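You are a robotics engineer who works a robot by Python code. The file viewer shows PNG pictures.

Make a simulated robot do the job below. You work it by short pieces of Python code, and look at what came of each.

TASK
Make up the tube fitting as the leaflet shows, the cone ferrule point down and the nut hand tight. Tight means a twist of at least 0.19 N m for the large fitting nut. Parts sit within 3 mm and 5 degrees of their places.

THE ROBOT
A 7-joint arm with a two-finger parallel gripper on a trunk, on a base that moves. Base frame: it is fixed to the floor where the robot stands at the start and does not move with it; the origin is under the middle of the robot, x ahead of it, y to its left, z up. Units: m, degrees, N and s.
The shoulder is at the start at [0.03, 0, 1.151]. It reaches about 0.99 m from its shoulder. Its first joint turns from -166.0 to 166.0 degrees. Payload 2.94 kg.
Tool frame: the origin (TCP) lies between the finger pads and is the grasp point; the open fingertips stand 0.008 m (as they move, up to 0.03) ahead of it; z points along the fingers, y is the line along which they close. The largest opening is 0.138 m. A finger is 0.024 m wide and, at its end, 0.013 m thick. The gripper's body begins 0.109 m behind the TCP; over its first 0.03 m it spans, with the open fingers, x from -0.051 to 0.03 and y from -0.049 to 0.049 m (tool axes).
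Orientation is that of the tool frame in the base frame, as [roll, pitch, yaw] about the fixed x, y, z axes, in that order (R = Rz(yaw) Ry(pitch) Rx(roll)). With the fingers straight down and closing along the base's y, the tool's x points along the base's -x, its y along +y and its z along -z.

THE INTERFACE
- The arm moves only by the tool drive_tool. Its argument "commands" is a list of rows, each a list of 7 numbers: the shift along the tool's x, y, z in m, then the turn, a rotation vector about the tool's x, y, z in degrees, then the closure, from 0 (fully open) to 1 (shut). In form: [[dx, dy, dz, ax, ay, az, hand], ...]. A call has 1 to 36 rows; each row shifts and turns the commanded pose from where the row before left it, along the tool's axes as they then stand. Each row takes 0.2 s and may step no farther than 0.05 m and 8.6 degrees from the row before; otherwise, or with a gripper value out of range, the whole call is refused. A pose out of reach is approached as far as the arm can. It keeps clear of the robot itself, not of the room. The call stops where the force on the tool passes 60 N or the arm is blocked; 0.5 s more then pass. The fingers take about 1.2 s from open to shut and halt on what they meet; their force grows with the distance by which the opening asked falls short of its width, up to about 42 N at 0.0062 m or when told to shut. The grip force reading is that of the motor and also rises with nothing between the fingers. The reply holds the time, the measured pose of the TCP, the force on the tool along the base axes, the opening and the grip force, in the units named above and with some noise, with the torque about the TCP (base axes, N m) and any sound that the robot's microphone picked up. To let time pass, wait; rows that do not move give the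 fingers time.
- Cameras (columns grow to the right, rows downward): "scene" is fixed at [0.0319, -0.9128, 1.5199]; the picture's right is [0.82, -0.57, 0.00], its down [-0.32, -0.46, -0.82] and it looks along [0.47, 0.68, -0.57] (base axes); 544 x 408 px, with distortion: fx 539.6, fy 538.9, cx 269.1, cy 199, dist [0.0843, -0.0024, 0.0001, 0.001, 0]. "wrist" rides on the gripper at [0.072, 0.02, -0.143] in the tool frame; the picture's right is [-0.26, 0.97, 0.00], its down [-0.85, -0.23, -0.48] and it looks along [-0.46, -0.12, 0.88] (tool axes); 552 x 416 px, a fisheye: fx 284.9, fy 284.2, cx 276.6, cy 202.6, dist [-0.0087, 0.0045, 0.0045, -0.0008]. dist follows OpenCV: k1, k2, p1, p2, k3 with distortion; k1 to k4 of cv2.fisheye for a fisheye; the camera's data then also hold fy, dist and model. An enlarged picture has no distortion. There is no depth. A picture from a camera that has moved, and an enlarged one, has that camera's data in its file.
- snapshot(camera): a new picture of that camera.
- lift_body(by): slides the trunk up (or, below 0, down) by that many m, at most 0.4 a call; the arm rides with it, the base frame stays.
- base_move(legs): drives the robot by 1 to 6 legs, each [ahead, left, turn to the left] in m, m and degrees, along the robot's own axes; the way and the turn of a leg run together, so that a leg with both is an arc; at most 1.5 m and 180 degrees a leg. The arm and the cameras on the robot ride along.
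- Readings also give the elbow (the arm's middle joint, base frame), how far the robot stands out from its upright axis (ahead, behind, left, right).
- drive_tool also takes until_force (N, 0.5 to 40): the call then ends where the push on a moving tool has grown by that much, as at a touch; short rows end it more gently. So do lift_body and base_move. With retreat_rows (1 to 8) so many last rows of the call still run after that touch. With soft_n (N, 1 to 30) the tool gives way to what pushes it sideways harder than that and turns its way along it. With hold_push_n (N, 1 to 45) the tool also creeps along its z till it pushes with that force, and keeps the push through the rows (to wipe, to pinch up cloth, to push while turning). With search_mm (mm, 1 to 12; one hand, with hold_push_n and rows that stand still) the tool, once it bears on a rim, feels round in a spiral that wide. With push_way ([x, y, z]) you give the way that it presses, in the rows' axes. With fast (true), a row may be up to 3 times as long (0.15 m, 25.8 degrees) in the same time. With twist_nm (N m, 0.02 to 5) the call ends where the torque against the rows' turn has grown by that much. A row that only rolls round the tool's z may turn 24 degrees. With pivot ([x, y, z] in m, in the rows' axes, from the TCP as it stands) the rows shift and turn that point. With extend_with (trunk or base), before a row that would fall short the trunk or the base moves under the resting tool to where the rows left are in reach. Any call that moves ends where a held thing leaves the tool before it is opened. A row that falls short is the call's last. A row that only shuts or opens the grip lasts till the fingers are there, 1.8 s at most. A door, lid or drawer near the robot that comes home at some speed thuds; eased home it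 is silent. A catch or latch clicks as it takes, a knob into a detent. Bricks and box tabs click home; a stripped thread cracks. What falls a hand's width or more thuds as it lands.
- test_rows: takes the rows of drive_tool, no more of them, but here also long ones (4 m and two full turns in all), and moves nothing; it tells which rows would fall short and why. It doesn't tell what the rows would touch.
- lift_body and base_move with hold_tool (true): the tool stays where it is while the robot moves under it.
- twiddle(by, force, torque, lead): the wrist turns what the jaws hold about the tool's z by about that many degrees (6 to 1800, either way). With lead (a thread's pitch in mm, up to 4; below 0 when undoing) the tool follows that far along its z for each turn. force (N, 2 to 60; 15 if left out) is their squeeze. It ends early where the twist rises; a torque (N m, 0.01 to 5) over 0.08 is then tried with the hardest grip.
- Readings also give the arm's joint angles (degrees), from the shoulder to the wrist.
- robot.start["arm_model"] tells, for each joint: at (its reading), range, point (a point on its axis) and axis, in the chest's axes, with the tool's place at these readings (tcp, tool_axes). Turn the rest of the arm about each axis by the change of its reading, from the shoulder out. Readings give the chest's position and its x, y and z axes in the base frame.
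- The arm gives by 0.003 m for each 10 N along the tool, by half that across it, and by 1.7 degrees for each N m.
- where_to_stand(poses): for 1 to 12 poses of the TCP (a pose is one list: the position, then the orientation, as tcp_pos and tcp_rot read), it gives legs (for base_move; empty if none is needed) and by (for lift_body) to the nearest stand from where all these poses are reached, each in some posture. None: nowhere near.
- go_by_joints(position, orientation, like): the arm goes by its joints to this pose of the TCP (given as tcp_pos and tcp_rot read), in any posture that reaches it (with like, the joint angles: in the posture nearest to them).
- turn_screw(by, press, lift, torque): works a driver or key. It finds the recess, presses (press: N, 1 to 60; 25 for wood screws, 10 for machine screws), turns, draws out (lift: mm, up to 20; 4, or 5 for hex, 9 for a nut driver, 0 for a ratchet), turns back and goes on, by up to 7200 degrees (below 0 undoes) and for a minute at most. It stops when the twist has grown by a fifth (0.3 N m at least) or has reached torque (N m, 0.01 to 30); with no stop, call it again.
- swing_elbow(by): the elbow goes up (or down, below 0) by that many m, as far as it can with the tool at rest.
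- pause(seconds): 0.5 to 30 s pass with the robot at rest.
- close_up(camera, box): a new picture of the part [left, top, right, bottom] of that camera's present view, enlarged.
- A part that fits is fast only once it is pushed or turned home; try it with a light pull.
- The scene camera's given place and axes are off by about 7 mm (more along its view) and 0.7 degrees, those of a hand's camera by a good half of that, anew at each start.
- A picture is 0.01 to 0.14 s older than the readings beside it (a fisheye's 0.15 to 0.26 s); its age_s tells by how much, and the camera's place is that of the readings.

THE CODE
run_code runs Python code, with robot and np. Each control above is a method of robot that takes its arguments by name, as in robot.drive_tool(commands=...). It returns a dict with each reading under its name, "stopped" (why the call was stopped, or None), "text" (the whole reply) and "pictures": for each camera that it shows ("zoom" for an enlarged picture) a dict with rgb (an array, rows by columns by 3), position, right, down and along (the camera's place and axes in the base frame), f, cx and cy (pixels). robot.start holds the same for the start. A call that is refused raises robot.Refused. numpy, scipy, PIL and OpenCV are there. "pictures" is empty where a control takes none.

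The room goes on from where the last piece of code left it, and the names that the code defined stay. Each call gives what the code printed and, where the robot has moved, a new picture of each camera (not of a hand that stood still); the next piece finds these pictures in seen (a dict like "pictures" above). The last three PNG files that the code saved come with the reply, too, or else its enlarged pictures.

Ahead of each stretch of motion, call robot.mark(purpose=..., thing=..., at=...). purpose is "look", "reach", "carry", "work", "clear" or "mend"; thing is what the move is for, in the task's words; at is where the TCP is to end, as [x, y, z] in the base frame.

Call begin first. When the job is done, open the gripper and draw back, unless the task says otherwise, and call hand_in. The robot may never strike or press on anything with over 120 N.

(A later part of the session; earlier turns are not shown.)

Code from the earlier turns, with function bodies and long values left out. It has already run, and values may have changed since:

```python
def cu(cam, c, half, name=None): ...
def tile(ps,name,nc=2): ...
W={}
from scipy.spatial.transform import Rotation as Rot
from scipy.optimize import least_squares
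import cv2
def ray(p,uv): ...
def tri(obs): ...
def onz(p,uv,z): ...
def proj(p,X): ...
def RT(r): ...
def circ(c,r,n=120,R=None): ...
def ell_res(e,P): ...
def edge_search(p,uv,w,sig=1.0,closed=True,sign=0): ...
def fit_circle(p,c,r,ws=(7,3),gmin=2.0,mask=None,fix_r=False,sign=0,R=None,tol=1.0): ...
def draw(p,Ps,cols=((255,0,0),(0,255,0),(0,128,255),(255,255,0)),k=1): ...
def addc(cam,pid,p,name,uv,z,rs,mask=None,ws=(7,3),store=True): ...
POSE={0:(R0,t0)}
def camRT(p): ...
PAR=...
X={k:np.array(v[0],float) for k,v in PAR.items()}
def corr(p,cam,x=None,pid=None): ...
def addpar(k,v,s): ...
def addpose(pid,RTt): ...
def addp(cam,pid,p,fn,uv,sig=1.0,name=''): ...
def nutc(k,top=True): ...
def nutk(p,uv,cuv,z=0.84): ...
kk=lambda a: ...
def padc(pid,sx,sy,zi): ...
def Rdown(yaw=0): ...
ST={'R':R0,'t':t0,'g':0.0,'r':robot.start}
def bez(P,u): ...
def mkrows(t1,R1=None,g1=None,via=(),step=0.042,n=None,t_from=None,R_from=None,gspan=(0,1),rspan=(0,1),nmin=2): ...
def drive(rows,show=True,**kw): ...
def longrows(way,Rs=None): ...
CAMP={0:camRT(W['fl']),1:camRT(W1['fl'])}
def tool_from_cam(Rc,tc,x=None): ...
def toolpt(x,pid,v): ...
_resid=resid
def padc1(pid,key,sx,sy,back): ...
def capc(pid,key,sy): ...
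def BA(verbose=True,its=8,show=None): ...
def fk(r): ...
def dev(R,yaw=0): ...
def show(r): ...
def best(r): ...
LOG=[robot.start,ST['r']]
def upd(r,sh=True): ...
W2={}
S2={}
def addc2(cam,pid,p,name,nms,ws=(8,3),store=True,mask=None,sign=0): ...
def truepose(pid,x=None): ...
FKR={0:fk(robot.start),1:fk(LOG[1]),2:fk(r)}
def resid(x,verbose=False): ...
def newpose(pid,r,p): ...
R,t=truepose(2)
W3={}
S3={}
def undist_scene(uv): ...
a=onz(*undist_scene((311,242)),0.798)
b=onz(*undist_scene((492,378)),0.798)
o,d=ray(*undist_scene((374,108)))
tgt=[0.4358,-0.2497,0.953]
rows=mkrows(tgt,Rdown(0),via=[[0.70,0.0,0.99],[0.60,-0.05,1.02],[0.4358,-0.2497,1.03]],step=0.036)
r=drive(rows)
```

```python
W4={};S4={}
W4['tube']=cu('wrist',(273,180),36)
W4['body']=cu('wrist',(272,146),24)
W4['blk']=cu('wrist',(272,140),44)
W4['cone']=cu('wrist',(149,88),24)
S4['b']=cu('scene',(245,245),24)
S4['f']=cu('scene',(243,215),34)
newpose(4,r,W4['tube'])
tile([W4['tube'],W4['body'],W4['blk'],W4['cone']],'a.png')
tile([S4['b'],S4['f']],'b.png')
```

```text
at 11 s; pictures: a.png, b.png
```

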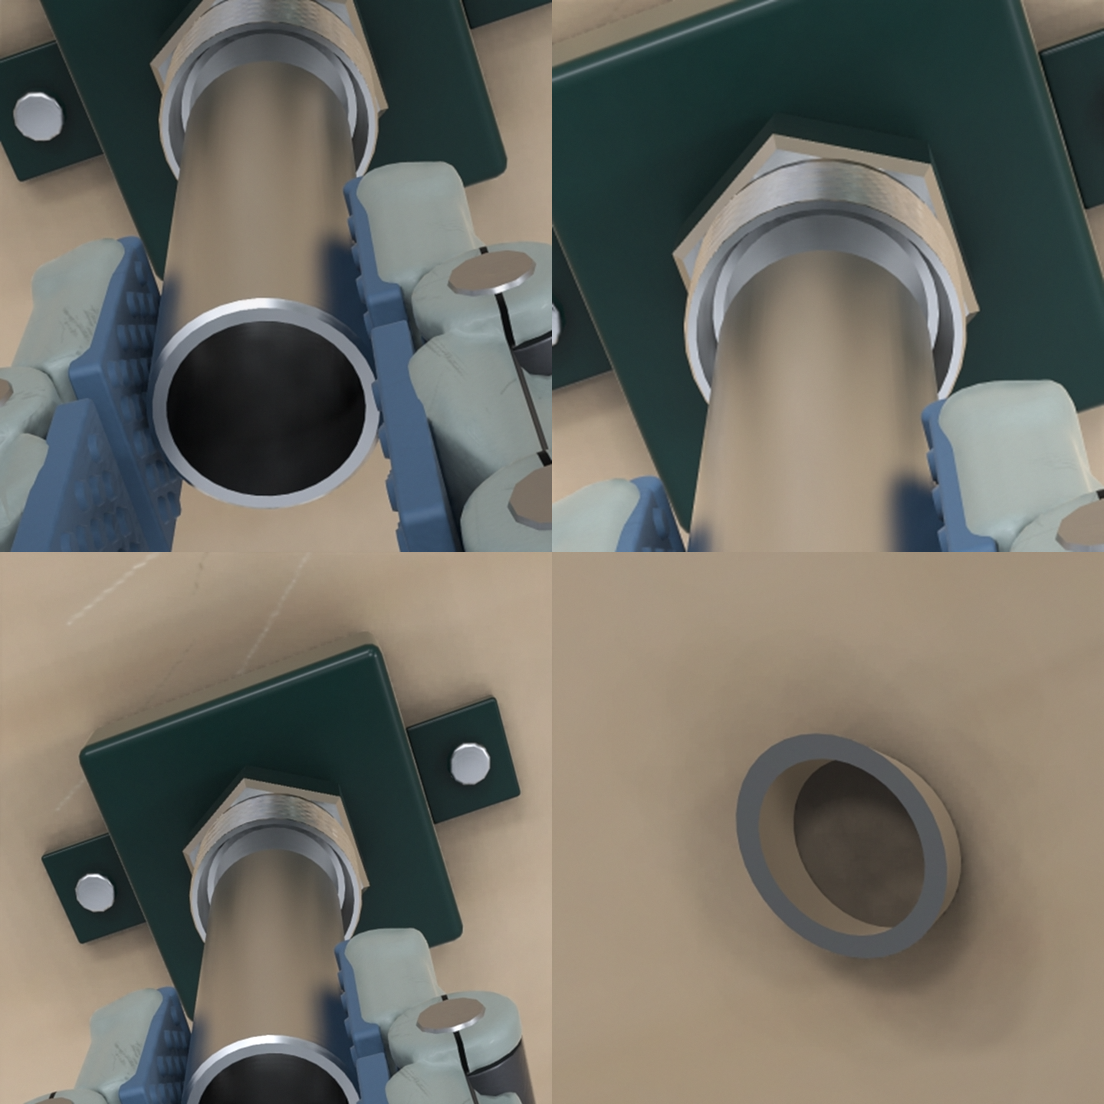

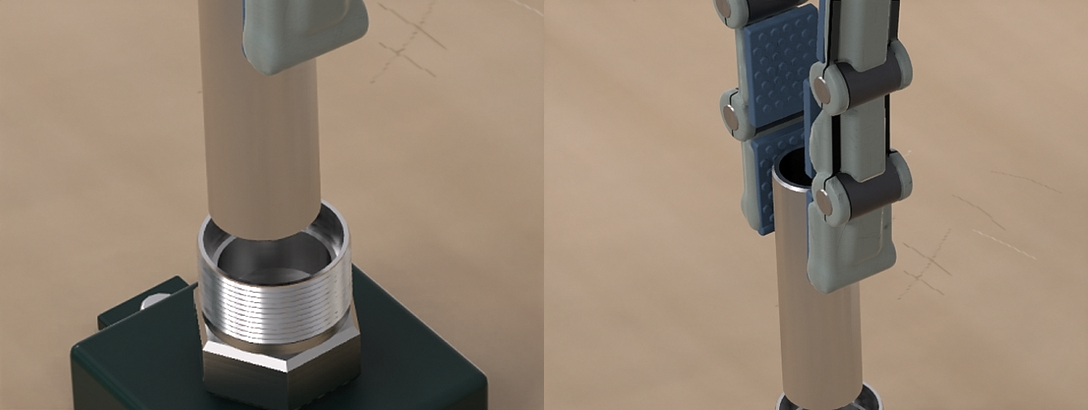

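```python
ims=[]
addc2('w',4,W4['cone'],'cone','oi',ws=(10,5,3))
addp('w',4,W4['blk'],lambda x:x['scrR']*1e-3,(94.5,340.5),1.,'scr')
addp('w',4,W4['blk'],lambda x:x['scrL']*1e-3,(471,212),1.,'scr')
addpar('cap4',[26,-6],10);addpar('capb4',[27,-46],15)
addp('w',4,W4['tube'],capc(4,'cap4',1),(492,269.5),1,'cap')
addp('s',None,S4['f'],capc(4,'cap4',1),(186.5,117),1,'cap');addp('s',None,S4['f'],capc(4,'cap4',-1),(280,201.5),1,'cap')
addpar('tube4',[434,-249.6,952],20)
c=addc2('w',4,W4['tube'],'tube4','i',ws=(14,6,3),sign=1)
BA(True)
tile(ims,'a.png')
```

```text
w cone o [ 0.3397 -0.3615  0.8101] 32.38 118 0.18
w cone i [ 0.3397 -0.3615  0.8101] 25.46 117 0.12
w tube4 i [ 0.4345 -0.2494  0.952 ] 20.96 120 0.23
s None ('cone', 'o') mean 0.18 sd 0.17
s None ('cone', 'i') mean 0.08 sd 0.14
w 0 ('cone', 'o') mean 0.08 sd 0.19
w 0 ('cone', 'i') mean -0.06 sd 0.13
s None ('body', 'o') mean -0.38 sd 0.56
w 0 ('body', 'o') mean -0.13 sd 0.54
s None ('nut', 'i') mean 0.07 sd 0.23
w 0 ('nut', 'i') mean -0.09 sd 0.30
w 0 ('back', 'o') mean -0.09 sd 0.30
w 0 ('back', 'i') mean -0.00 sd 0.44
s None ('tube', 'i') mean -0.11 sd 0.20
s None nutc [171. 131.] [ 0.1345 -1.7166]
w 0 nutb [249. 167.] [-3.0051  1.2368]
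w 0 pad [279. 204.] [ 6.0453 -3.1011]
w 0 pad [366. 328.] [1.814  4.8018]
w 0 pad [115. 257.] [ 3.1204 -6.0699]
w 0 pad [211. 194.] [-5.491   3.0459]
w 0 pad [215. 361.] [-0.7109  7.4421]
w 1 ('tube', 'i') mean -0.15 sd 0.15
w 1 ('nut', 'i') mean 0.00 sd 0.30
w 1 ('body', 'o') mean 0.78 sd 0.43
s None ('back', 'o') mean 0.07 sd 0.25
w 1 nutc [ 20. 269.] [ 0.0269 -4.0475]
s None capb [330.5 116. ] [-1.5319 -0.2034]
w 2 ('tube', 'i') mean 0.17 sd 0.17
w 2 cap [103. 259.] [ 0.1497 -1.8952]
s None cap [160.   68.5] [ 2.0138 -1.036 ]
s None cap [305.  167.5] [ 2.9988 -0.2364]
s None capb [309.  48.] [ 2.1697 -0.6389]
w 4 ('cone', 'o') mean -0.19 sd 0.18
w 4 ('cone', 'i') mean -0.02 sd 0.13
w 4 ('tube4', 'i') mean 0.00 sd 0.22
cost 93.83250661770468 last 7.884670200906605e-06
wt [ 3.   -2.32 -4.58] [0.42 0.62 1.07]
wr [0.03 0.13 0.11] [0.08 0.08 0.07]
st [ 3.11  4.05 -7.26] [1.22 1.27 2.3 ]
sr [-0.56 -0.4   0.13] [0.05 0.06 0.06]
wf [-0.08] [0.13]
sf [-0.2] [0.19]
cone [ 340.38 -361.19  810.16] [0.49 0.48 1.08]
body [ 435.33 -249.73  857.18] [0.45 0.41 1.06]
nut [ 536.2  -373.73  825.41] [0.5  0.51 1.1 ]
back [313.6   -0.13 807.35] [0.6  0.85 1.26]
tube [699.09  -0.07 882.99] [0.46 0.39 1.08]
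cone_o [16.19] [0.03]
cone_i [12.71] [0.03]
body_o [16.55] [0.05]
nut_i [12.88] [0.03]
back_o [16.2] [0.04]
back_i [13.4] [0.07]
tube_i [10.31] [0.03]
nutR [23.69] [0.08]
nutA [3.25] [0.18]
table [797.81] [1.13]
pad [ 11.92  69.91   8.1  -26.2 ] [0.14 0.27 0.91 0.98]
cap [ 12.96  83.16 -28.6 ] [0.24 0.23 1.  ]
scrR [ 438.33 -297.23  805.89] [0.54 0.49 1.22]
scrL [ 432.37 -203.01  805.11] [0.51 0.47 1.19]
pt0 [0.23 0.97 0.17] [0.47 0.47 0.45]
pr0 [0.05 0.07 0.09] [0.06 0.06 0.06]
pt1 [-0.73  0.28 -0.35] [0.4  0.38 0.39]
pr1 [-0.07  0.09 -0.04] [0.06 0.07 0.06]
mt [  72.64   19.87 -142.95] [0.38 0.37 0.36]
mr [-0.01  0.08  0.02] [0.06 0.06 0.06]
pad1 [31.68 28.65] [0.28 1.05]
cap1 [45.52 -7.79] [0.12 1.01]
capb1 [ 46.49 -48.14] [0.14 1.  ]
pt2 [ 0.94 -0.7   0.92] [0.41 0.39 0.41]
pr2 [-0.   -0.08 -0.02] [0.07 0.07 0.07]
cap2 [38.36 -6.43] [0.17 1.03]
capb2 [ 39.34 -47.15] [0.16 1.01]
pt4 [ 0.6   0.01 -0.39] [0.37 0.38 0.38]
pr4 [ 0.01 -0.04 -0.04] [0.07 0.07 0.07]
cap4 [26.11 -7.04] [0.11 1.02]
capb4 [ 27. -46.] [15. 15.]
tube4 [ 433.93 -248.98  954.08] [0.47 0.39 1.13]
at 11 s; pictures: a.png
```

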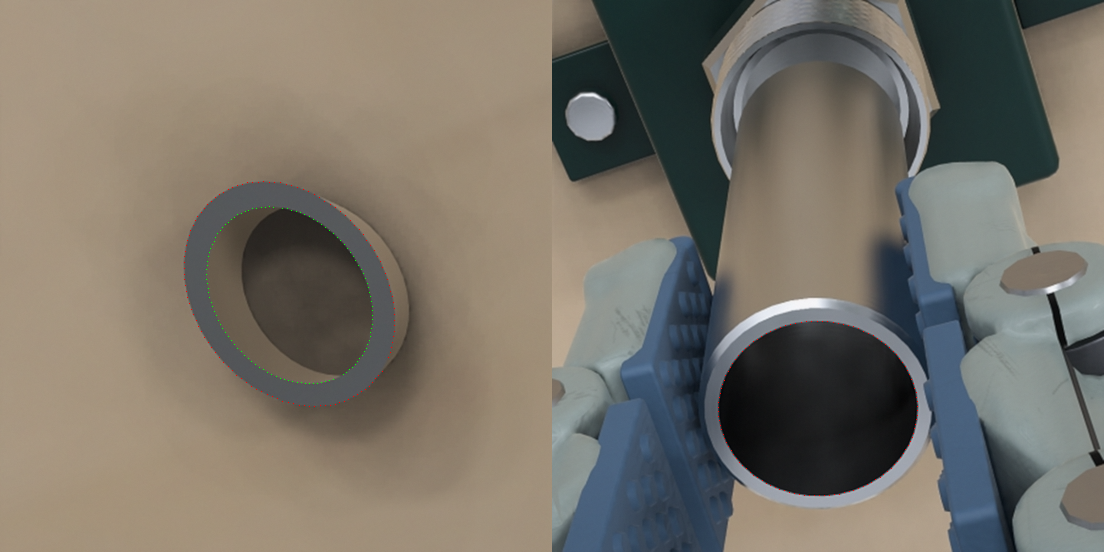

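```python
qw=corr(W4['body'],'w',pid=4);qs=corr(S4['b'],'s')
ims=[]
for zb in (0.868,0.8695,0.871):
    cs,rs,Ps,sd=fit_circle(qs,onz(qs,(265,201),zb),0.0125,ws=(6,3),fix_r=True,mask=lambda P:P[:,1]>205,gmin=4)
    cw,rw,Pw,sd2=fit_circle(qw,onz(qw,(272,356),zb),0.0125,ws=(6,3),fix_r=True,mask=lambda P:P[:,1]<340,gmin=4)
    print(zb,cs,len(Ps),sd,cw,len(Pw),sd2)
cb=X['body']*1e-3
c1,r1,P1,sd=fit_circle(qw,cb,0.0153,ws=(4,2),sign=1,mask=lambda P:P[:,1]<400,gmin=3);print('w body inner',c1,r1,len(P1),sd)
c2,r2,P2,sd=fit_circle(qs,cb,0.0153,ws=(3,2),sign=1,mask=lambda P:P[:,1]>215,gmin=3);print('s body inner',c2,r2,len(P2),sd)
tile([draw(qw,[Pw,P1,proj(qw,circ(cb,0.01655))],k=2),draw(qs,[Ps,P2,proj(qs,circ(cb,0.01655))],k=2)],'a.png')
```

```text
0.868 [ 0.4338 -0.2496  0.868 ] 55 0.3248646169983856 [ 0.4343 -0.2499  0.868 ] 48 0.21160804396875882
0.8695 [ 0.4329 -0.2511  0.8695] 55 0.34752429122283746 [ 0.4339 -0.2498  0.8695] 49 0.24243141335991902
0.871 [ 0.4319 -0.2526  0.871 ] 54 0.3576951985531269 [ 0.4335 -0.2496  0.871 ] 48 0.3087427000105487
w body inner [ 0.4356 -0.2503  0.8572] 0.01574507926074519 78 0.21174919563544464
s body inner [ 0.4359 -0.2493  0.8572] 0.01572672831496495 50 0.23894477601534886
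at 11 s; pictures: none, as the robot has not moved
```

```python
def rel(d,g=None,R1=None,early=True,**kw):
    d=np.array(d,float);t=ST['t']
    via=[t+[d[0],d[1],d[2]*0.2]] if early else []
    return mkrows(t+d,R1,g,via=via,**kw)
robot.mark(purpose='carry',thing='tube',at=[0.436,-0.250,0.918])
r=drive(rel([0.0015,-0.0005,-0.016],n=4),until_force=4)
W5={};S5={}
W5['tube']=cu('wrist',(273,180),36)
W5['body']=cu('wrist',(272,150),24)
S5['b']=cu('scene',(245,245),24)
newpose(5,r,W5['tube'])
def tubeoff(Wp):
    qw=corr(Wp['body'],'w');qt=corr(Wp['tube'],'w')
    c1,r1,P1,sd=fit_circle(qw,[0.4356,-0.2503,0.8572],0.01574,ws=(9,4,2),sign=1,mask=lambda P:P[:,1]<400,gmin=3)
    c1=qw['position']+(c1-qw['position'])*0.015745/r1
    print('body',c1,r1,len(P1),sd)
    Rc,tc=camRT(qw);cw=tc+Rc@TB
    print('tube end',cw,'off',c1-cw)
    return draw(qw,[P1,proj(qw,circ(cw,0.0125))])
Rc,tc=camRT(qw);TB=Rc.T@(np.array([0.4343,-0.2499,0.868])-tc)
tile([tubeoff(W5),S5['b']],'a.png')
```

```text
clock: 12.2
tcp_pos: [0.4374, -0.248, 0.9355]
tcp_rot: [179.9, 0.0, -180.0]
force: [0.4, 0.2, -1.9]
torque: [-0.02, 0.0, 0.01]
grip_width: 0.0249
finger_force: 23.9
joint angles: [4.5, 35.6, -34.8, 106.2, 27.3, 46.8, -53.5]
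joints allow a turn about the tool's z of: [250.0, -190.0]
chest position: [0.0004, -0.0001, 1.1515]
read [ 0.4374 -0.248   0.9355] [0.1 0.  0. ]
fk   [ 0.4376 -0.2488  0.9378] [0.1583 0.0019 0.0456]
body [ 0.4367 -0.2506  0.8549] 0.015584076425190066 74 0.25122346773854093
tube end [ 0.4366 -0.2501  0.8503] off [ 0.0001 -0.0005  0.0046]
at 12 s; pictures: scene, wrist, a.png
```

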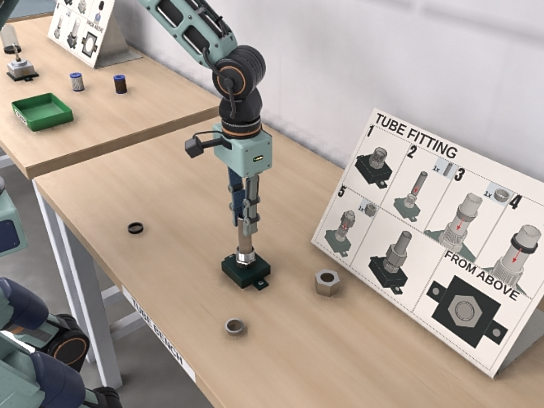

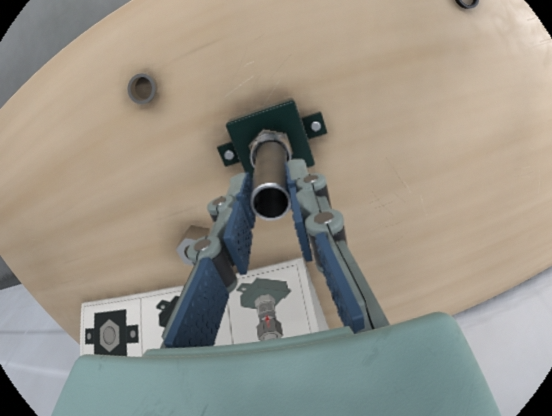

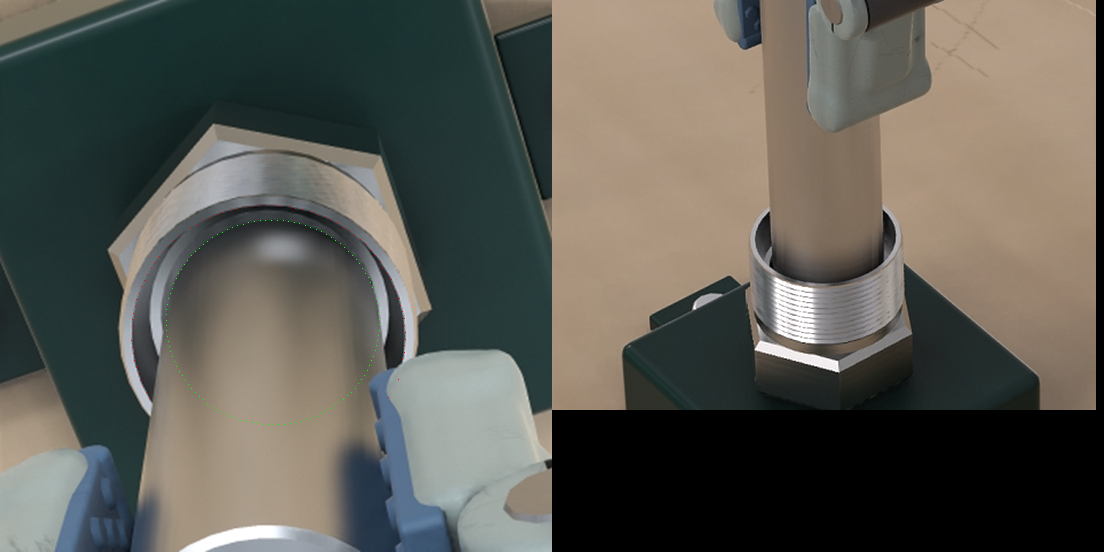

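```python
R=ST['R']
def steps(ds,g=None):
    return [[*map(float,ST['R'].T@np.array(d)),0,0,0,ST['g'] if g is None else g] for d in ds]
r=drive(steps([[0,-0.0004,-0.002]]+[[0,0,-0.0025]]*12),until_force=5)
S6=cu('scene',(245,235),34);W6=cu('wrist',(272,165),40)
tile([S6,W6],'a.png')
```

```text
clock: 14.3
tcp_pos: [0.4378, -0.25, 0.9249]
tcp_rot: [179.8, 0.1, -180.0]
force: [0.0, 1.4, -0.1]
torque: [0.07, -0.04, -0.03]
grip_width: 0.0249
finger_force: 23.9
joint angles: [5.6, 36.8, -33.7, 106.6, 28.3, 45.1, -54.4]
joints allow a turn about the tool's z of: [250.0, -190.0]
chest position: [0.0002, -0.0, 1.1515]
stopped in row 8: the force on the tool changed by as much as was asked; the commanded pose now lies on the row's line, as far along as the tool got
read [ 0.4378 -0.25    0.9249] [ 0.2    -0.1     0.0002]
fk   [ 0.4364 -0.2505  0.9249] [ 0.1574 -0.1401 -0.1003]
at 14 s; pictures: scene, wrist, a.png
```

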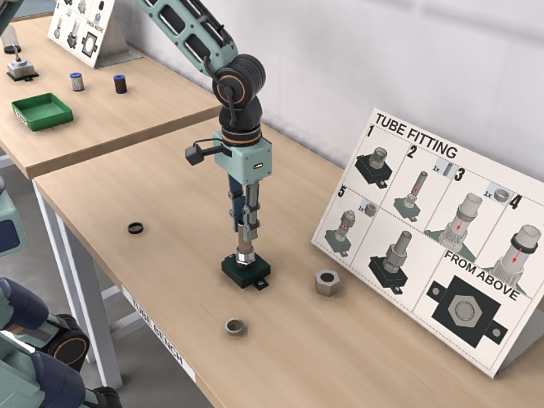

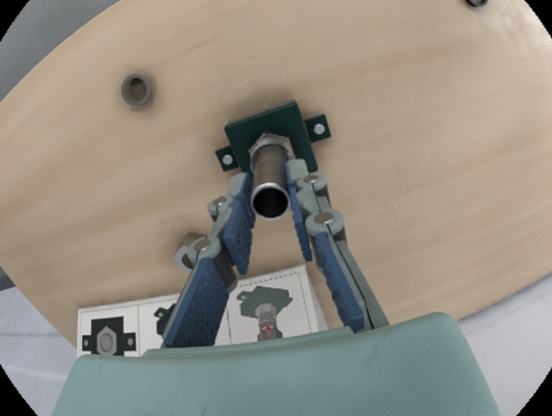

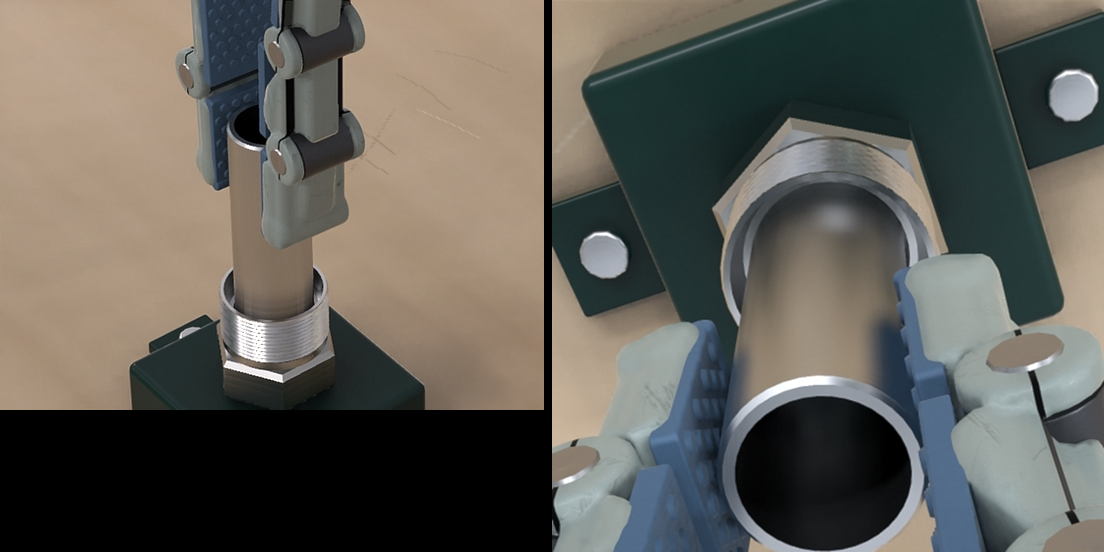

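```python
cb=np.array([0.4357,-0.2498,0.8572])
ims=[]
for q in [corr(W['body'],'w',pid=0),corr(S4['b'],'s')]:
    im=draw(q,[proj(q,circ(cb,0.01574,60)),proj(q,circ(cb-[0,0,0.008],0.0128,60)),proj(q,circ(cb-[0,0,0.0187],0.0128,60))],k=4)
    c=(proj(q,cb)*4).astype(int);ims.append(im[c[1]-330:c[1]+330,c[0]-350:c[0]+350])
tile(ims,'a.png')
```

```text
at 14 s; pictures: a.png
```

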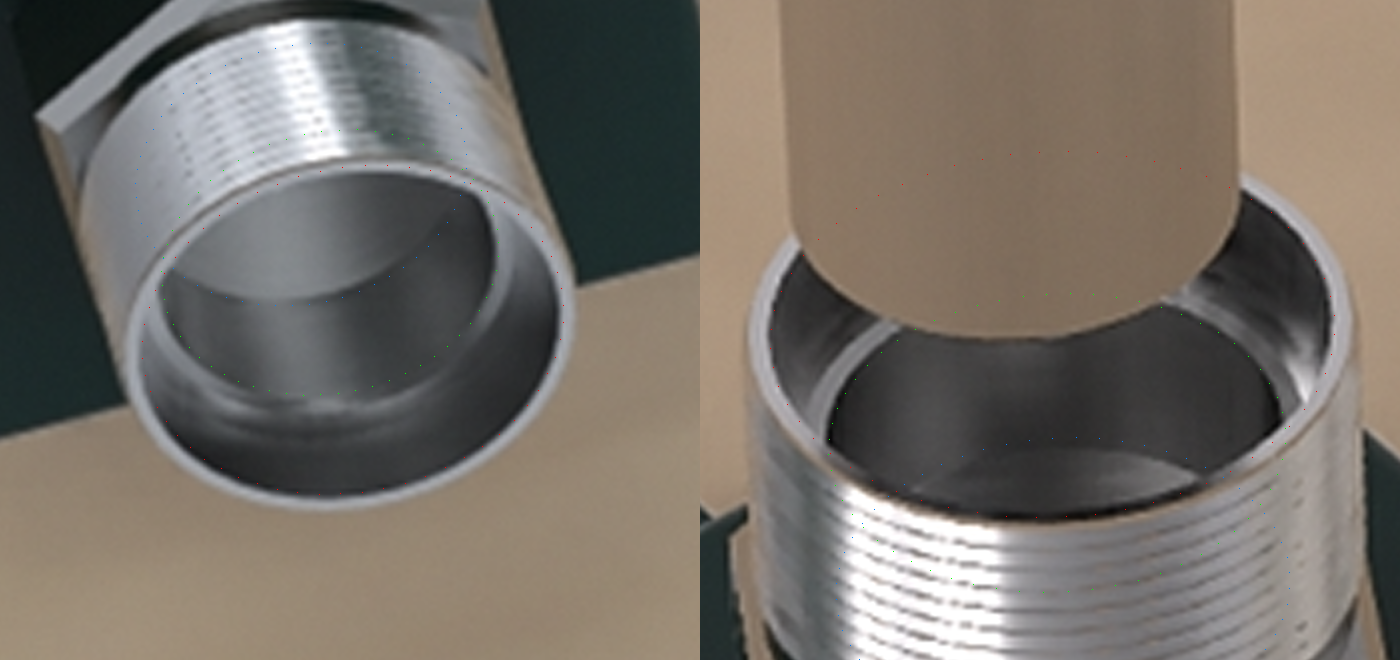

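```python
robot.mark(purpose='clear',thing='tube',at=[0.436,-0.250,0.925])
r=drive([[0,0,0,0,0,0,0.62]],show=False)
print(r['grip_width'],r['force'])
tgt=[0.3404,-0.3612,0.856]
robot.mark(purpose='reach',thing='cone ferrule',at=[0.3404,-0.3612,0.833])
t=ST['t']
rows=mkrows(tgt,Rdown(0),via=[t+[0,0,0.075],t+[0,0,0.085],t+[-0.02,-0.02,0.08],[0.3404,-0.3612,1.01],[0.3404,-0.3612,0.93]],step=0.03)
def trace(rows):
    t,R=ST['t'].copy(),ST['R'].copy();o=[]
    for w in rows:
        t=t+R@w[:3];R=R@Rot.from_rotvec(np.radians(w[3:6])).as_matrix();o.append(t)
    return np.array(o)
print(trace(rows))
```

```text
0.0519 [0.8, 0.1, 0.2]
[[ 0.4373 -0.2499  0.9266]
 [ 0.4373 -0.25    0.938 ]
 [ 0.4368 -0.2504  0.9614]
 [ 0.4318 -0.2559  0.9885]
 [ 0.4147 -0.275   0.9989]
 [ 0.3961 -0.2963  0.9954]
 [ 0.3786 -0.3165  0.9853]
 [ 0.3633 -0.3343  0.9691]
 [ 0.3515 -0.3481  0.9471]
 [ 0.3443 -0.3565  0.9208]
 [ 0.3411 -0.3603  0.8927]
 [ 0.3404 -0.3612  0.8694]
 [ 0.3404 -0.3612  0.8579]
 [ 0.3404 -0.3612  0.856 ]]
at 15 s; pictures: scene, wrist
```

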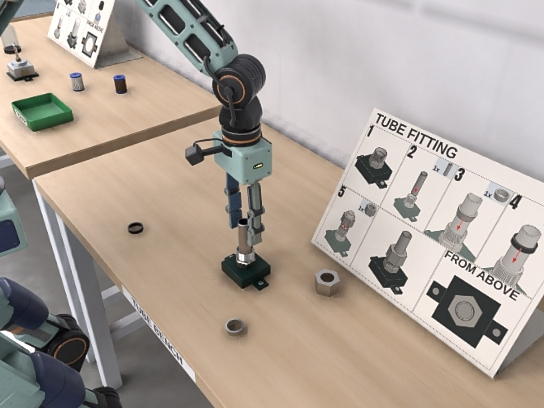

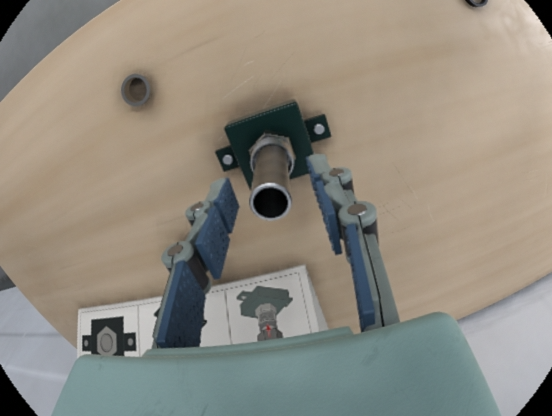

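```python
W7={};W7['tube']=cu('wrist',(272,195),32);W7['blk']=cu('wrist',(272,146),50)
newpose(7,r,W7['tube'])
r=drive(rows)
W8={};S8={}
W8['cone']=cu('wrist',(272,168),30)
W8['f']=cu('wrist',(272,212),80)
S8['f']=cu('scene',(234,305),40)
S8['tube']=cu('scene',(244,235),34)
newpose(8,r,W8['cone'])
tile([W7['tube'],W7['blk'],W8['cone'],W8['f']],'a.png');tile([S8['f'],S8['tube']],'b.png')
```

```text
clock: 18.2
tcp_pos: [0.3407, -0.3616, 0.8547]
tcp_rot: [179.9, -0.2, -179.9]
force: [0.2, 0.0, -0.8]
torque: [-0.02, -0.01, 0.01]
grip_width: 0.0519
finger_force: 0.0
joint angles: [27.0, 44.3, -28.5, 107.0, 33.3, 37.2, -75.9]
joints allow a turn about the tool's z of: [270.0, -170.0]
chest position: [0.0002, -0.0001, 1.1521]
read [ 0.3407 -0.3616  0.8547] [0.0998 0.2001 0.0998]
fk   [ 0.3409 -0.3616  0.8553] [-0.0355  0.0697  0.0421]
at 18 s; pictures: scene, wrist, a.png, b.png
```

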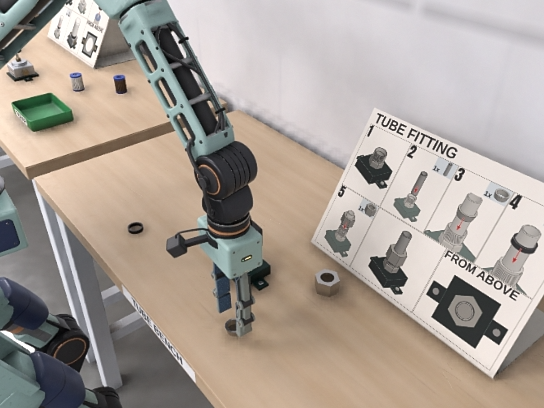

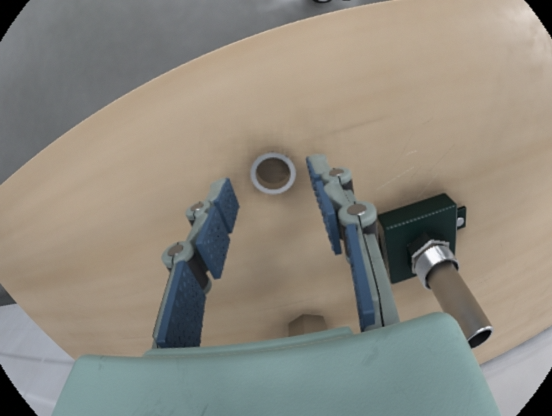

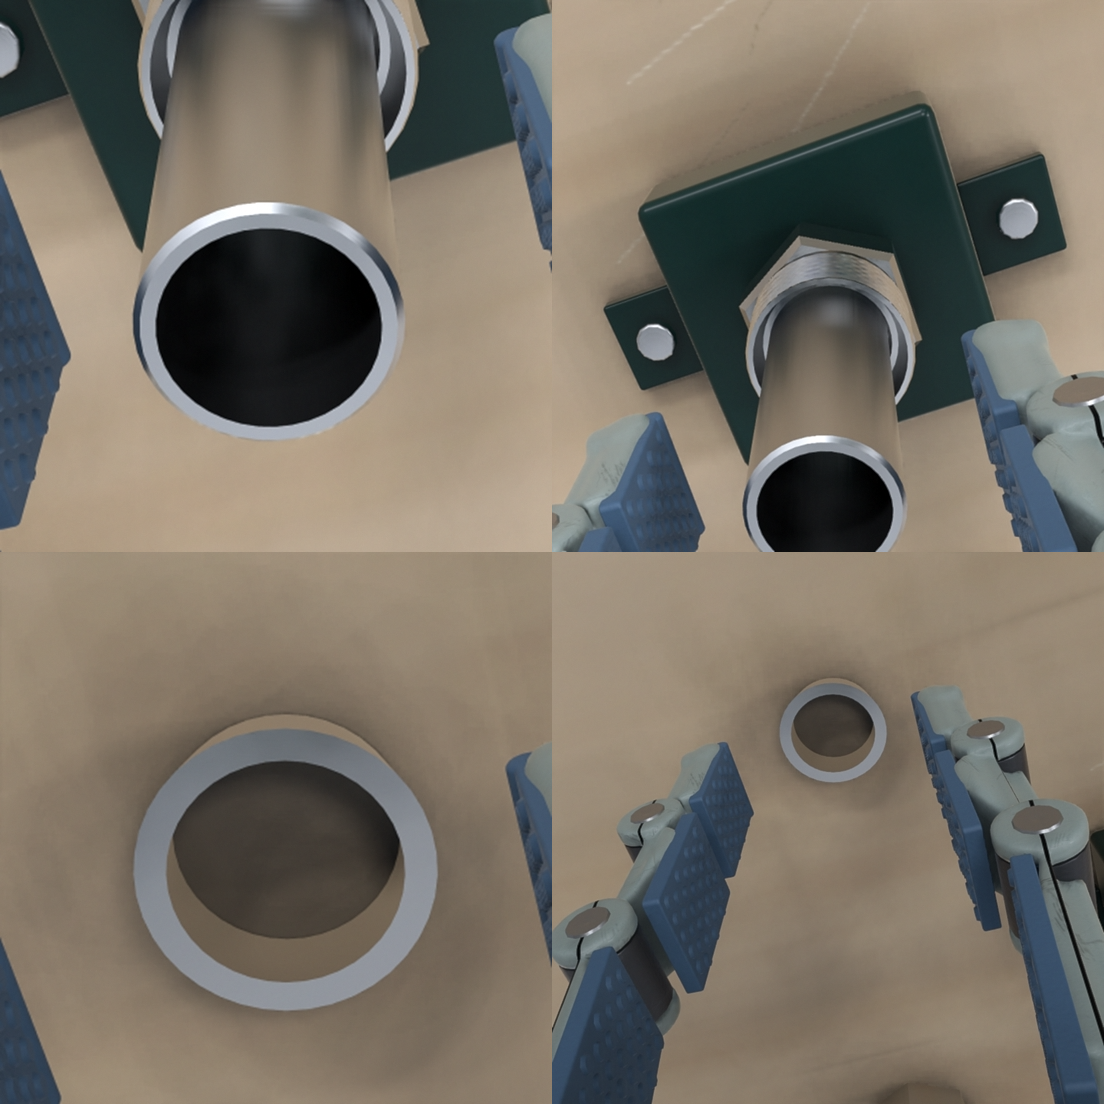

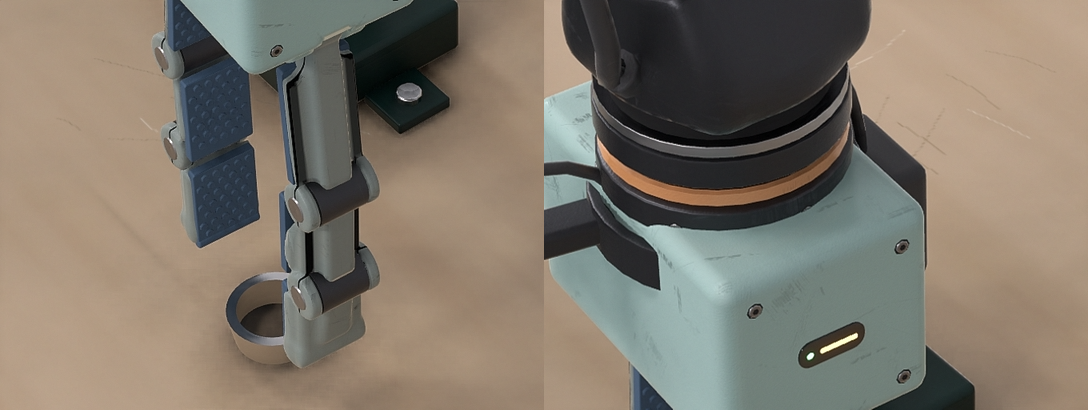

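```python
ims=[]
addc2('w',8,W8['cone'],'cone','i',ws=(16,6,3),sign=1)
addc2('w',8,W8['cone'],'cone','o',ws=(10,5,3))
addpar('tube7',[436,-250,923.5],20)
addc2('w',7,W7['tube'],'tube7','i',ws=(16,6,3),sign=1)
W8['tube']=cu('wrist',(478,334),24)
addc2('w',8,W8['tube'],'tube7','i',ws=(8,4,2),sign=1,store=False)
addp('w',7,W7['blk'],lambda x:x['scrR']*1e-3,(103.5,342.5),1.,'scr')
addp('w',7,W7['blk'],lambda x:x['scrL']*1e-3,(466.5,218.5),1.,'scr')
addpar('cap8',[40,-6.5],10);addpar('capb8',[41,-47],15)
addp('w',8,W8['f'],capc(8,'cap8',-1),(96,261),1,'cap');addp('w',8,W8['f'],capc(8,'cap8',1),(433,176),1,'cap')
addp('w',8,W8['f'],capc(8,'capb8',-1),(35,369),1,'capb');addp('w',8,W8['f'],capc(8,'capb8',1),(485,267),1,'capb')
addp('s',None,S8['f'],capc(8,'cap8',1),(169.5,148),1.5,'cap');addp('s',None,S8['f'],capc(8,'cap8',-1),(298,301),1.5,'cap');addp('s',None,S8['f'],capc(8,'capb8',-1),(295,211),1.5,'capb');addp('s',None,S8['f'],capc(8,'capb8',1),(160,59),1.5,'capb')
BA(False,show=['wt','wr','cone','body','nut','back','table','tube7','cone_o','cone_i','tube_i','cap8','cap','pad'])
R,t=truepose(8);print(t,dev(R),X['cone']*1e-3-t)
tile(ims,'a.png')
```

```text
w cone i [ 0.3395 -0.3616  0.8102] 25.46 119 0.15
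w cone o [ 0.3395 -0.3616  0.8102] 32.41 115 0.21
w tube7 i [ 0.4369 -0.2498  0.9235] 20.77 120 0.15
w tube7 i [ 0.434  -0.2517  0.9235] 22.17 31 0.49
cost 123.21298682881715 last 9.509374366908746e-06
wt [ 3.33 -2.21 -4.38] [0.36 0.58 1.03]
wr [0.02 0.11 0.11] [0.07 0.07 0.05]
cone [ 340.63 -360.89  810.35] [0.4  0.35 1.05]
body [ 435.61 -249.44  857.3 ] [0.39 0.32 1.04]
nut [ 536.43 -373.46  825.58] [0.43 0.38 1.06]
back [313.82   0.03 807.56] [0.53 0.77 1.24]
cone_o [16.19] [0.03]
cone_i [12.72] [0.02]
tube_i [10.3] [0.02]
table [797.97] [1.1]
pad [ 11.93  69.86   8.11 -26.16] [0.14 0.26 0.9  0.97]
cap [ 13.01  83.06 -28.58] [0.23 0.2  0.99]
tube7 [ 435.68 -250.13  924.62] [0.47 0.35 1.16]
cap8 [40.12 -6.8 ] [0.18 1.04]
[ 0.3408 -0.362   0.8542] [ 0.0041 -0.01    0.0456] [-0.0001  0.0012 -0.0438]
at 18 s; pictures: a.png
```

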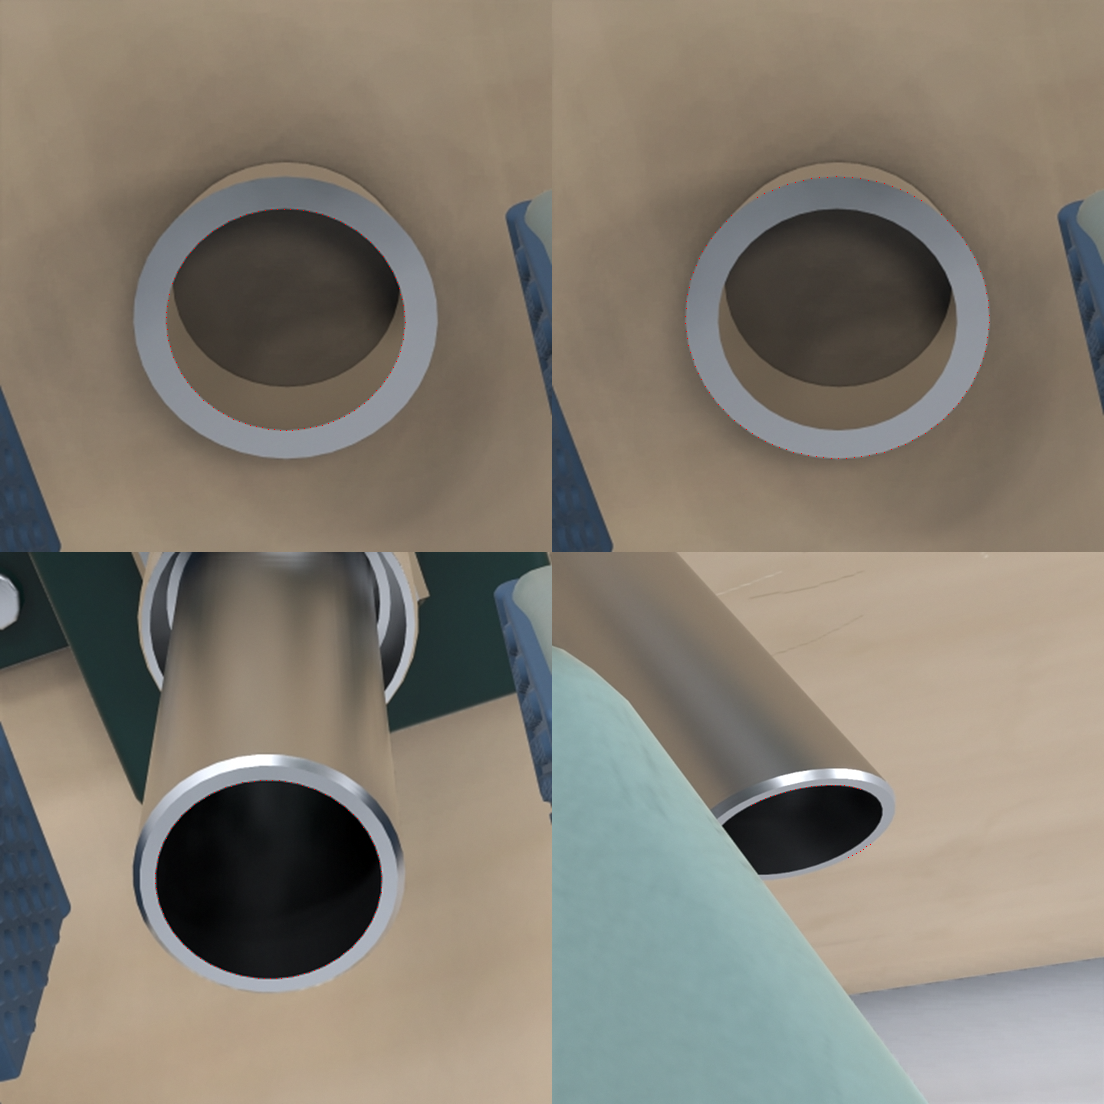

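```python
rows=rel([-0.0001,0.0010,-0.0213],g=0.69,n=4)+[[0,0,0,0,0,0,0.74],[0,0,0,0,0,0,0.79],[0,0,0,0,0,0,0.79]]
r=drive(rows)
W9={};W9['cone']=cu('wrist',(272,184),36);S9=cu('scene',(234,320),26)
newpose(9,r,W9['cone'])
tile([W9['cone'],S9],'a.png')
```

```text
clock: 20.5
tcp_pos: [0.3393, -0.3611, 0.8341]
tcp_rot: [179.9, -0.2, -179.8]
force: [-0.3, -0.3, -0.9]
mean force: [-0.23, 0.11, 0.44]
torque: [0.01, 0.01, -0.01]
grip_width: 0.0319
finger_force: 11.8
joint angles: [27.6, 46.9, -27.9, 106.8, 35.8, 35.4, -78.0]
joints allow a turn about the tool's z of: [270.0, -170.0]
chest position: [-0.0007, 0.0001, 1.1497]
read [ 0.3393 -0.3611  0.8341] [0.0997 0.2002 0.1998]
fk   [ 0.3377 -0.3619  0.8323] [-0.025  0.208  0.019]
at 21 s; pictures: scene, wrist, a.png
```

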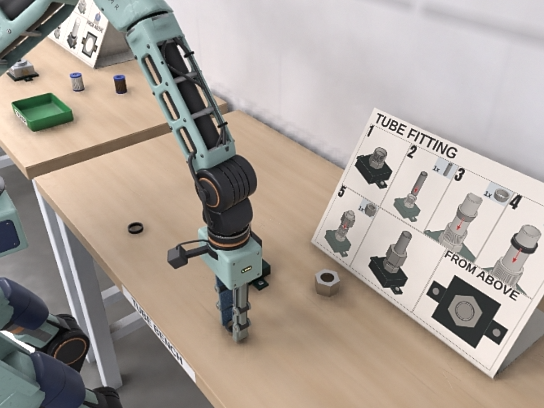

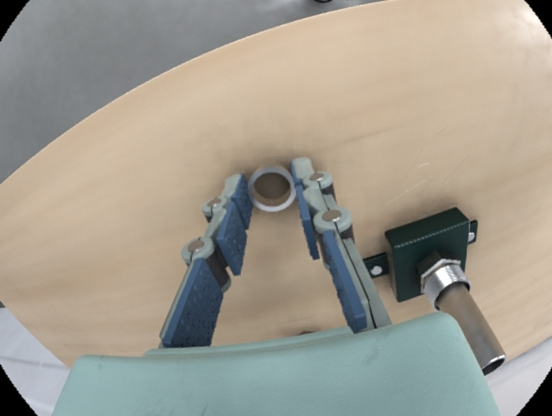

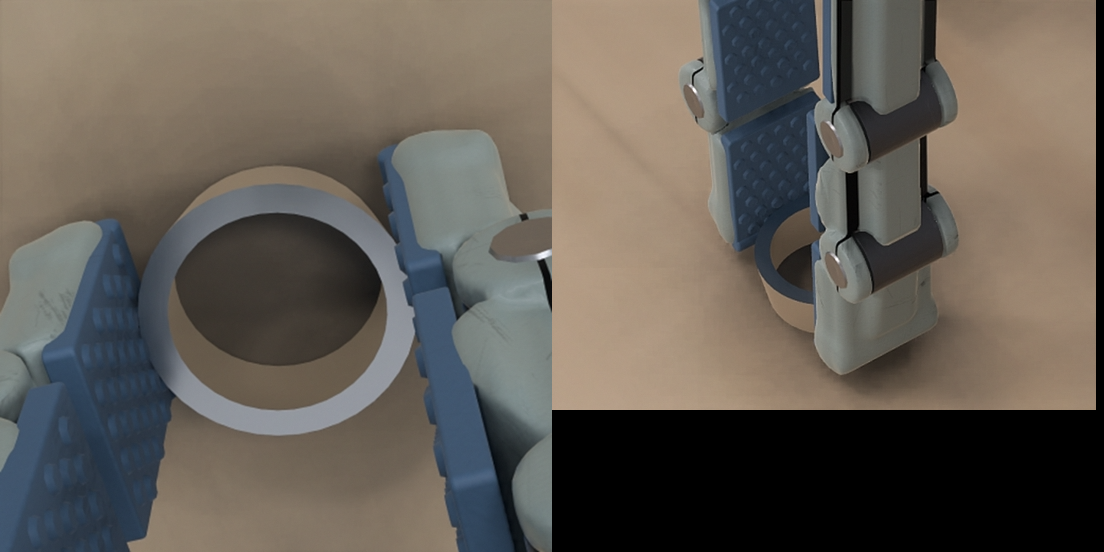

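```python
tgt=[0.4352,-0.2501,0.967]
robot.mark(purpose='carry',thing='cone ferrule',at=[0.4352,-0.2501,0.89])
t=ST['t']
rows=mkrows(tgt,Rdown(0),via=[t+[0,0,0.10],t+[0,0,0.19],[0.4352,-0.2501,1.02]],step=0.03)
print(trace(rows))
r=drive(rows)
W10={};S10={}
W10['cone']=cu('wrist',(272,181),32);W10['blk']=cu('wrist',(272,140),46)
S10['f']=cu('scene',(242,208),24)
newpose(10,r,W10['cone'])
tile([W10['cone'],W10['blk'],S10['f']],'a.png')
```

```text
[[ 0.3393 -0.3607  0.8351]
 [ 0.3393 -0.3607  0.8482]
 [ 0.3397 -0.3603  0.8736]
 [ 0.3414 -0.3583  0.9025]
 [ 0.3454 -0.3537  0.9309]
 [ 0.353  -0.3449  0.9574]
 [ 0.3652 -0.3308  0.9795]
 [ 0.3815 -0.3121  0.9942]
 [ 0.4001 -0.2906  0.9999]
 [ 0.4188 -0.2691  0.9957]
 [ 0.4322 -0.2536  0.9813]
 [ 0.4351 -0.2502  0.9692]
 [ 0.4352 -0.2501  0.967 ]]
clock: 23.5
tcp_pos: [0.4353, -0.2503, 0.9682]
tcp_rot: [179.9, -0.3, -179.9]
force: [0.0, -0.6, -0.4]
torque: [0.02, -0.04, -0.03]
grip_width: 0.0319
finger_force: 11.5
joint angles: [3.8, 32.2, -35.8, 105.4, 23.8, 50.2, -51.0]
joints allow a turn about the tool's z of: [250.0, -190.0]
chest position: [-0.0007, 0.0001, 1.1499]
read [ 0.4353 -0.2503  0.9682] [0.0997 0.3001 0.0997]
fk   [ 0.434  -0.25    0.9672] [-0.0055  0.171  -0.0031]
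at 24 s; pictures: scene, wrist, a.png
```

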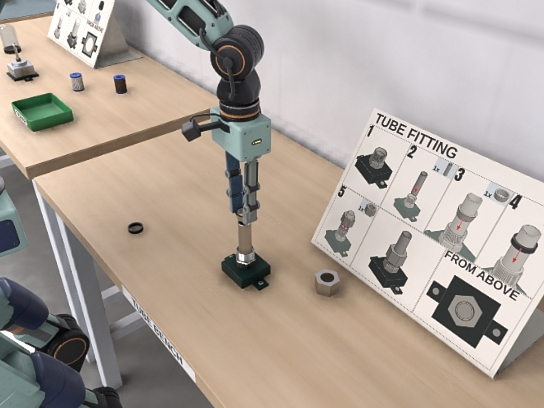

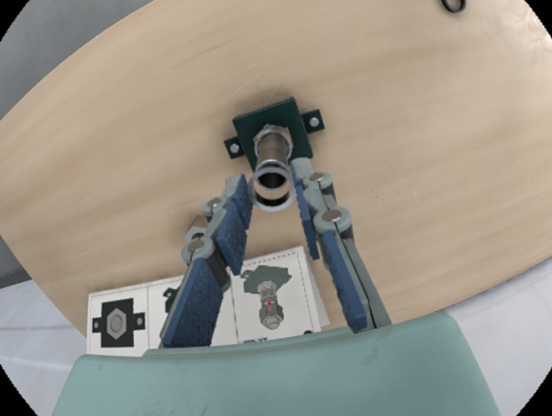

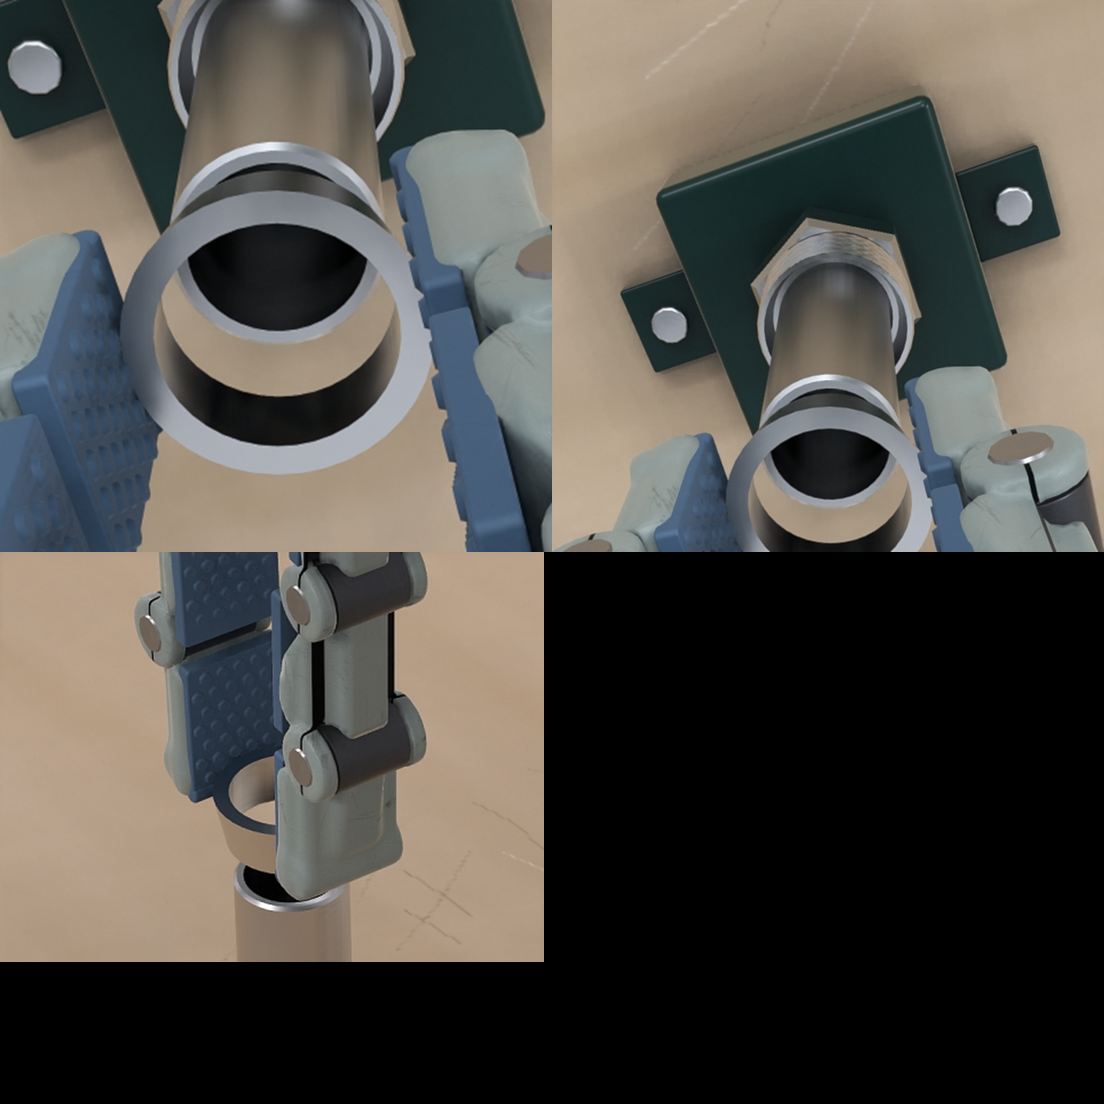

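```python
def fit3(q,c,rad,**kw):
    c1,r1,P,sd=fit_circle(q,c,rad,**kw)
    return q['position']+(c1-q['position'])*rad/r1,P,sd
def joint(obs,c0):
    # obs: (q,P,radius,dz)
    def f(c):
        c=c*1e-3;out=[]
        for q,P,rad,dz in obs:
            cc=c+[0,0,dz]
            d=q['along']+np.outer((P[:,0]-q['cx'])/q['f'],q['right'])+np.outer((P[:,1]-q['cy'])/q['f'],q['down'])
            Xp=q['position']+d*((cc[2]-q['position'][2])/d[:,2])[:,None]
            out.append((np.linalg.norm(Xp-cc,axis=1)-rad)*q['f']/((cc-q['position'])@q['along']))
        return np.concatenate(out)
    s=least_squares(f,np.array(c0)*1e3);return s.x*1e-3,f(s.x).std()
qw=corr(W10['cone'],'w');qs=corr(S10['f'],'s')
cc,Pc,sd=fit3(qw,onz(qw,(278,333),0.945),0.01272,ws=(8,4,2),gmin=6);print('cone i',cc,len(Pc),sd)
co,Po,sd=fit3(qw,cc,0.01619,ws=(4,2),gmin=4);print('cone o',co,len(Po),sd)
cb_,rb,Pb,sd=fit_circle(qw,cc-[0,0,0.0122],0.01272,ws=(8,4,2),fix_r=True,sign=-1,mask=lambda P:P[:,1]>300,gmin=6);print('cone b',cb_,len(Pb),sd)
ct,Pt,sd=fit3(qw,onz(qw,(280,246),0.924),0.0103,ws=(6,3,2),sign=1,gmin=15,mask=lambda P:(P[:,1]>265)|(P[:,1]<180));print('tube',ct,len(Pt),sd)
cs,_,Ps,sd=fit_circle(qs,onz(qs,(292,322),ct[2]),0.0103,ws=(5,3,2),sign=1,fix_r=True,gmin=15,mask=lambda P:(P[:,0]<285)&(P[:,1]>318));print('s tube',cs,len(Ps),sd)
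cs2,_,Ps2,sd=fit_circle(qs,onz(qs,(289,243),cc[2]),0.01272,ws=(5,3,2),sign=-1,fix_r=True,gmin=5,mask=lambda P:(P[:,0]<272));print('s cone',cs2,len(Ps2),sd)
print('wrist off',ct-cc,ct-cb_,'scene off',cs-cs2)
v=np.array([0.854,-0.52,0]);print((ct-cc)@v,(cs-cs2)@v)
tile([draw(qw,[Pc,Po,Pb,Pt]),draw(qs,[Ps,Ps2])],'a.png')
```

```text
cone i [ 0.4355 -0.2493  0.9452] 119 0.2648316610921326
cone o [ 0.4355 -0.2493  0.9452] 100 0.29267033139375415
cone b [ 0.4359 -0.2495  0.933 ] 56 0.23679921794560227
tube [ 0.4347 -0.2494  0.9234] 78 0.15799750668423124
s tube [ 0.4357 -0.2506  0.9234] 30 0.1287847385775379
s cone [ 0.4361 -0.2501  0.9452] 49 0.12471126421693196
wrist off [-0.0008 -0.0001 -0.0218] [-0.0012  0.0001 -0.0096] scene off [-0.0005 -0.0005 -0.0218]
-0.0006404199108084736 -0.0001304374267638221
at 24 s; pictures: a.png
```

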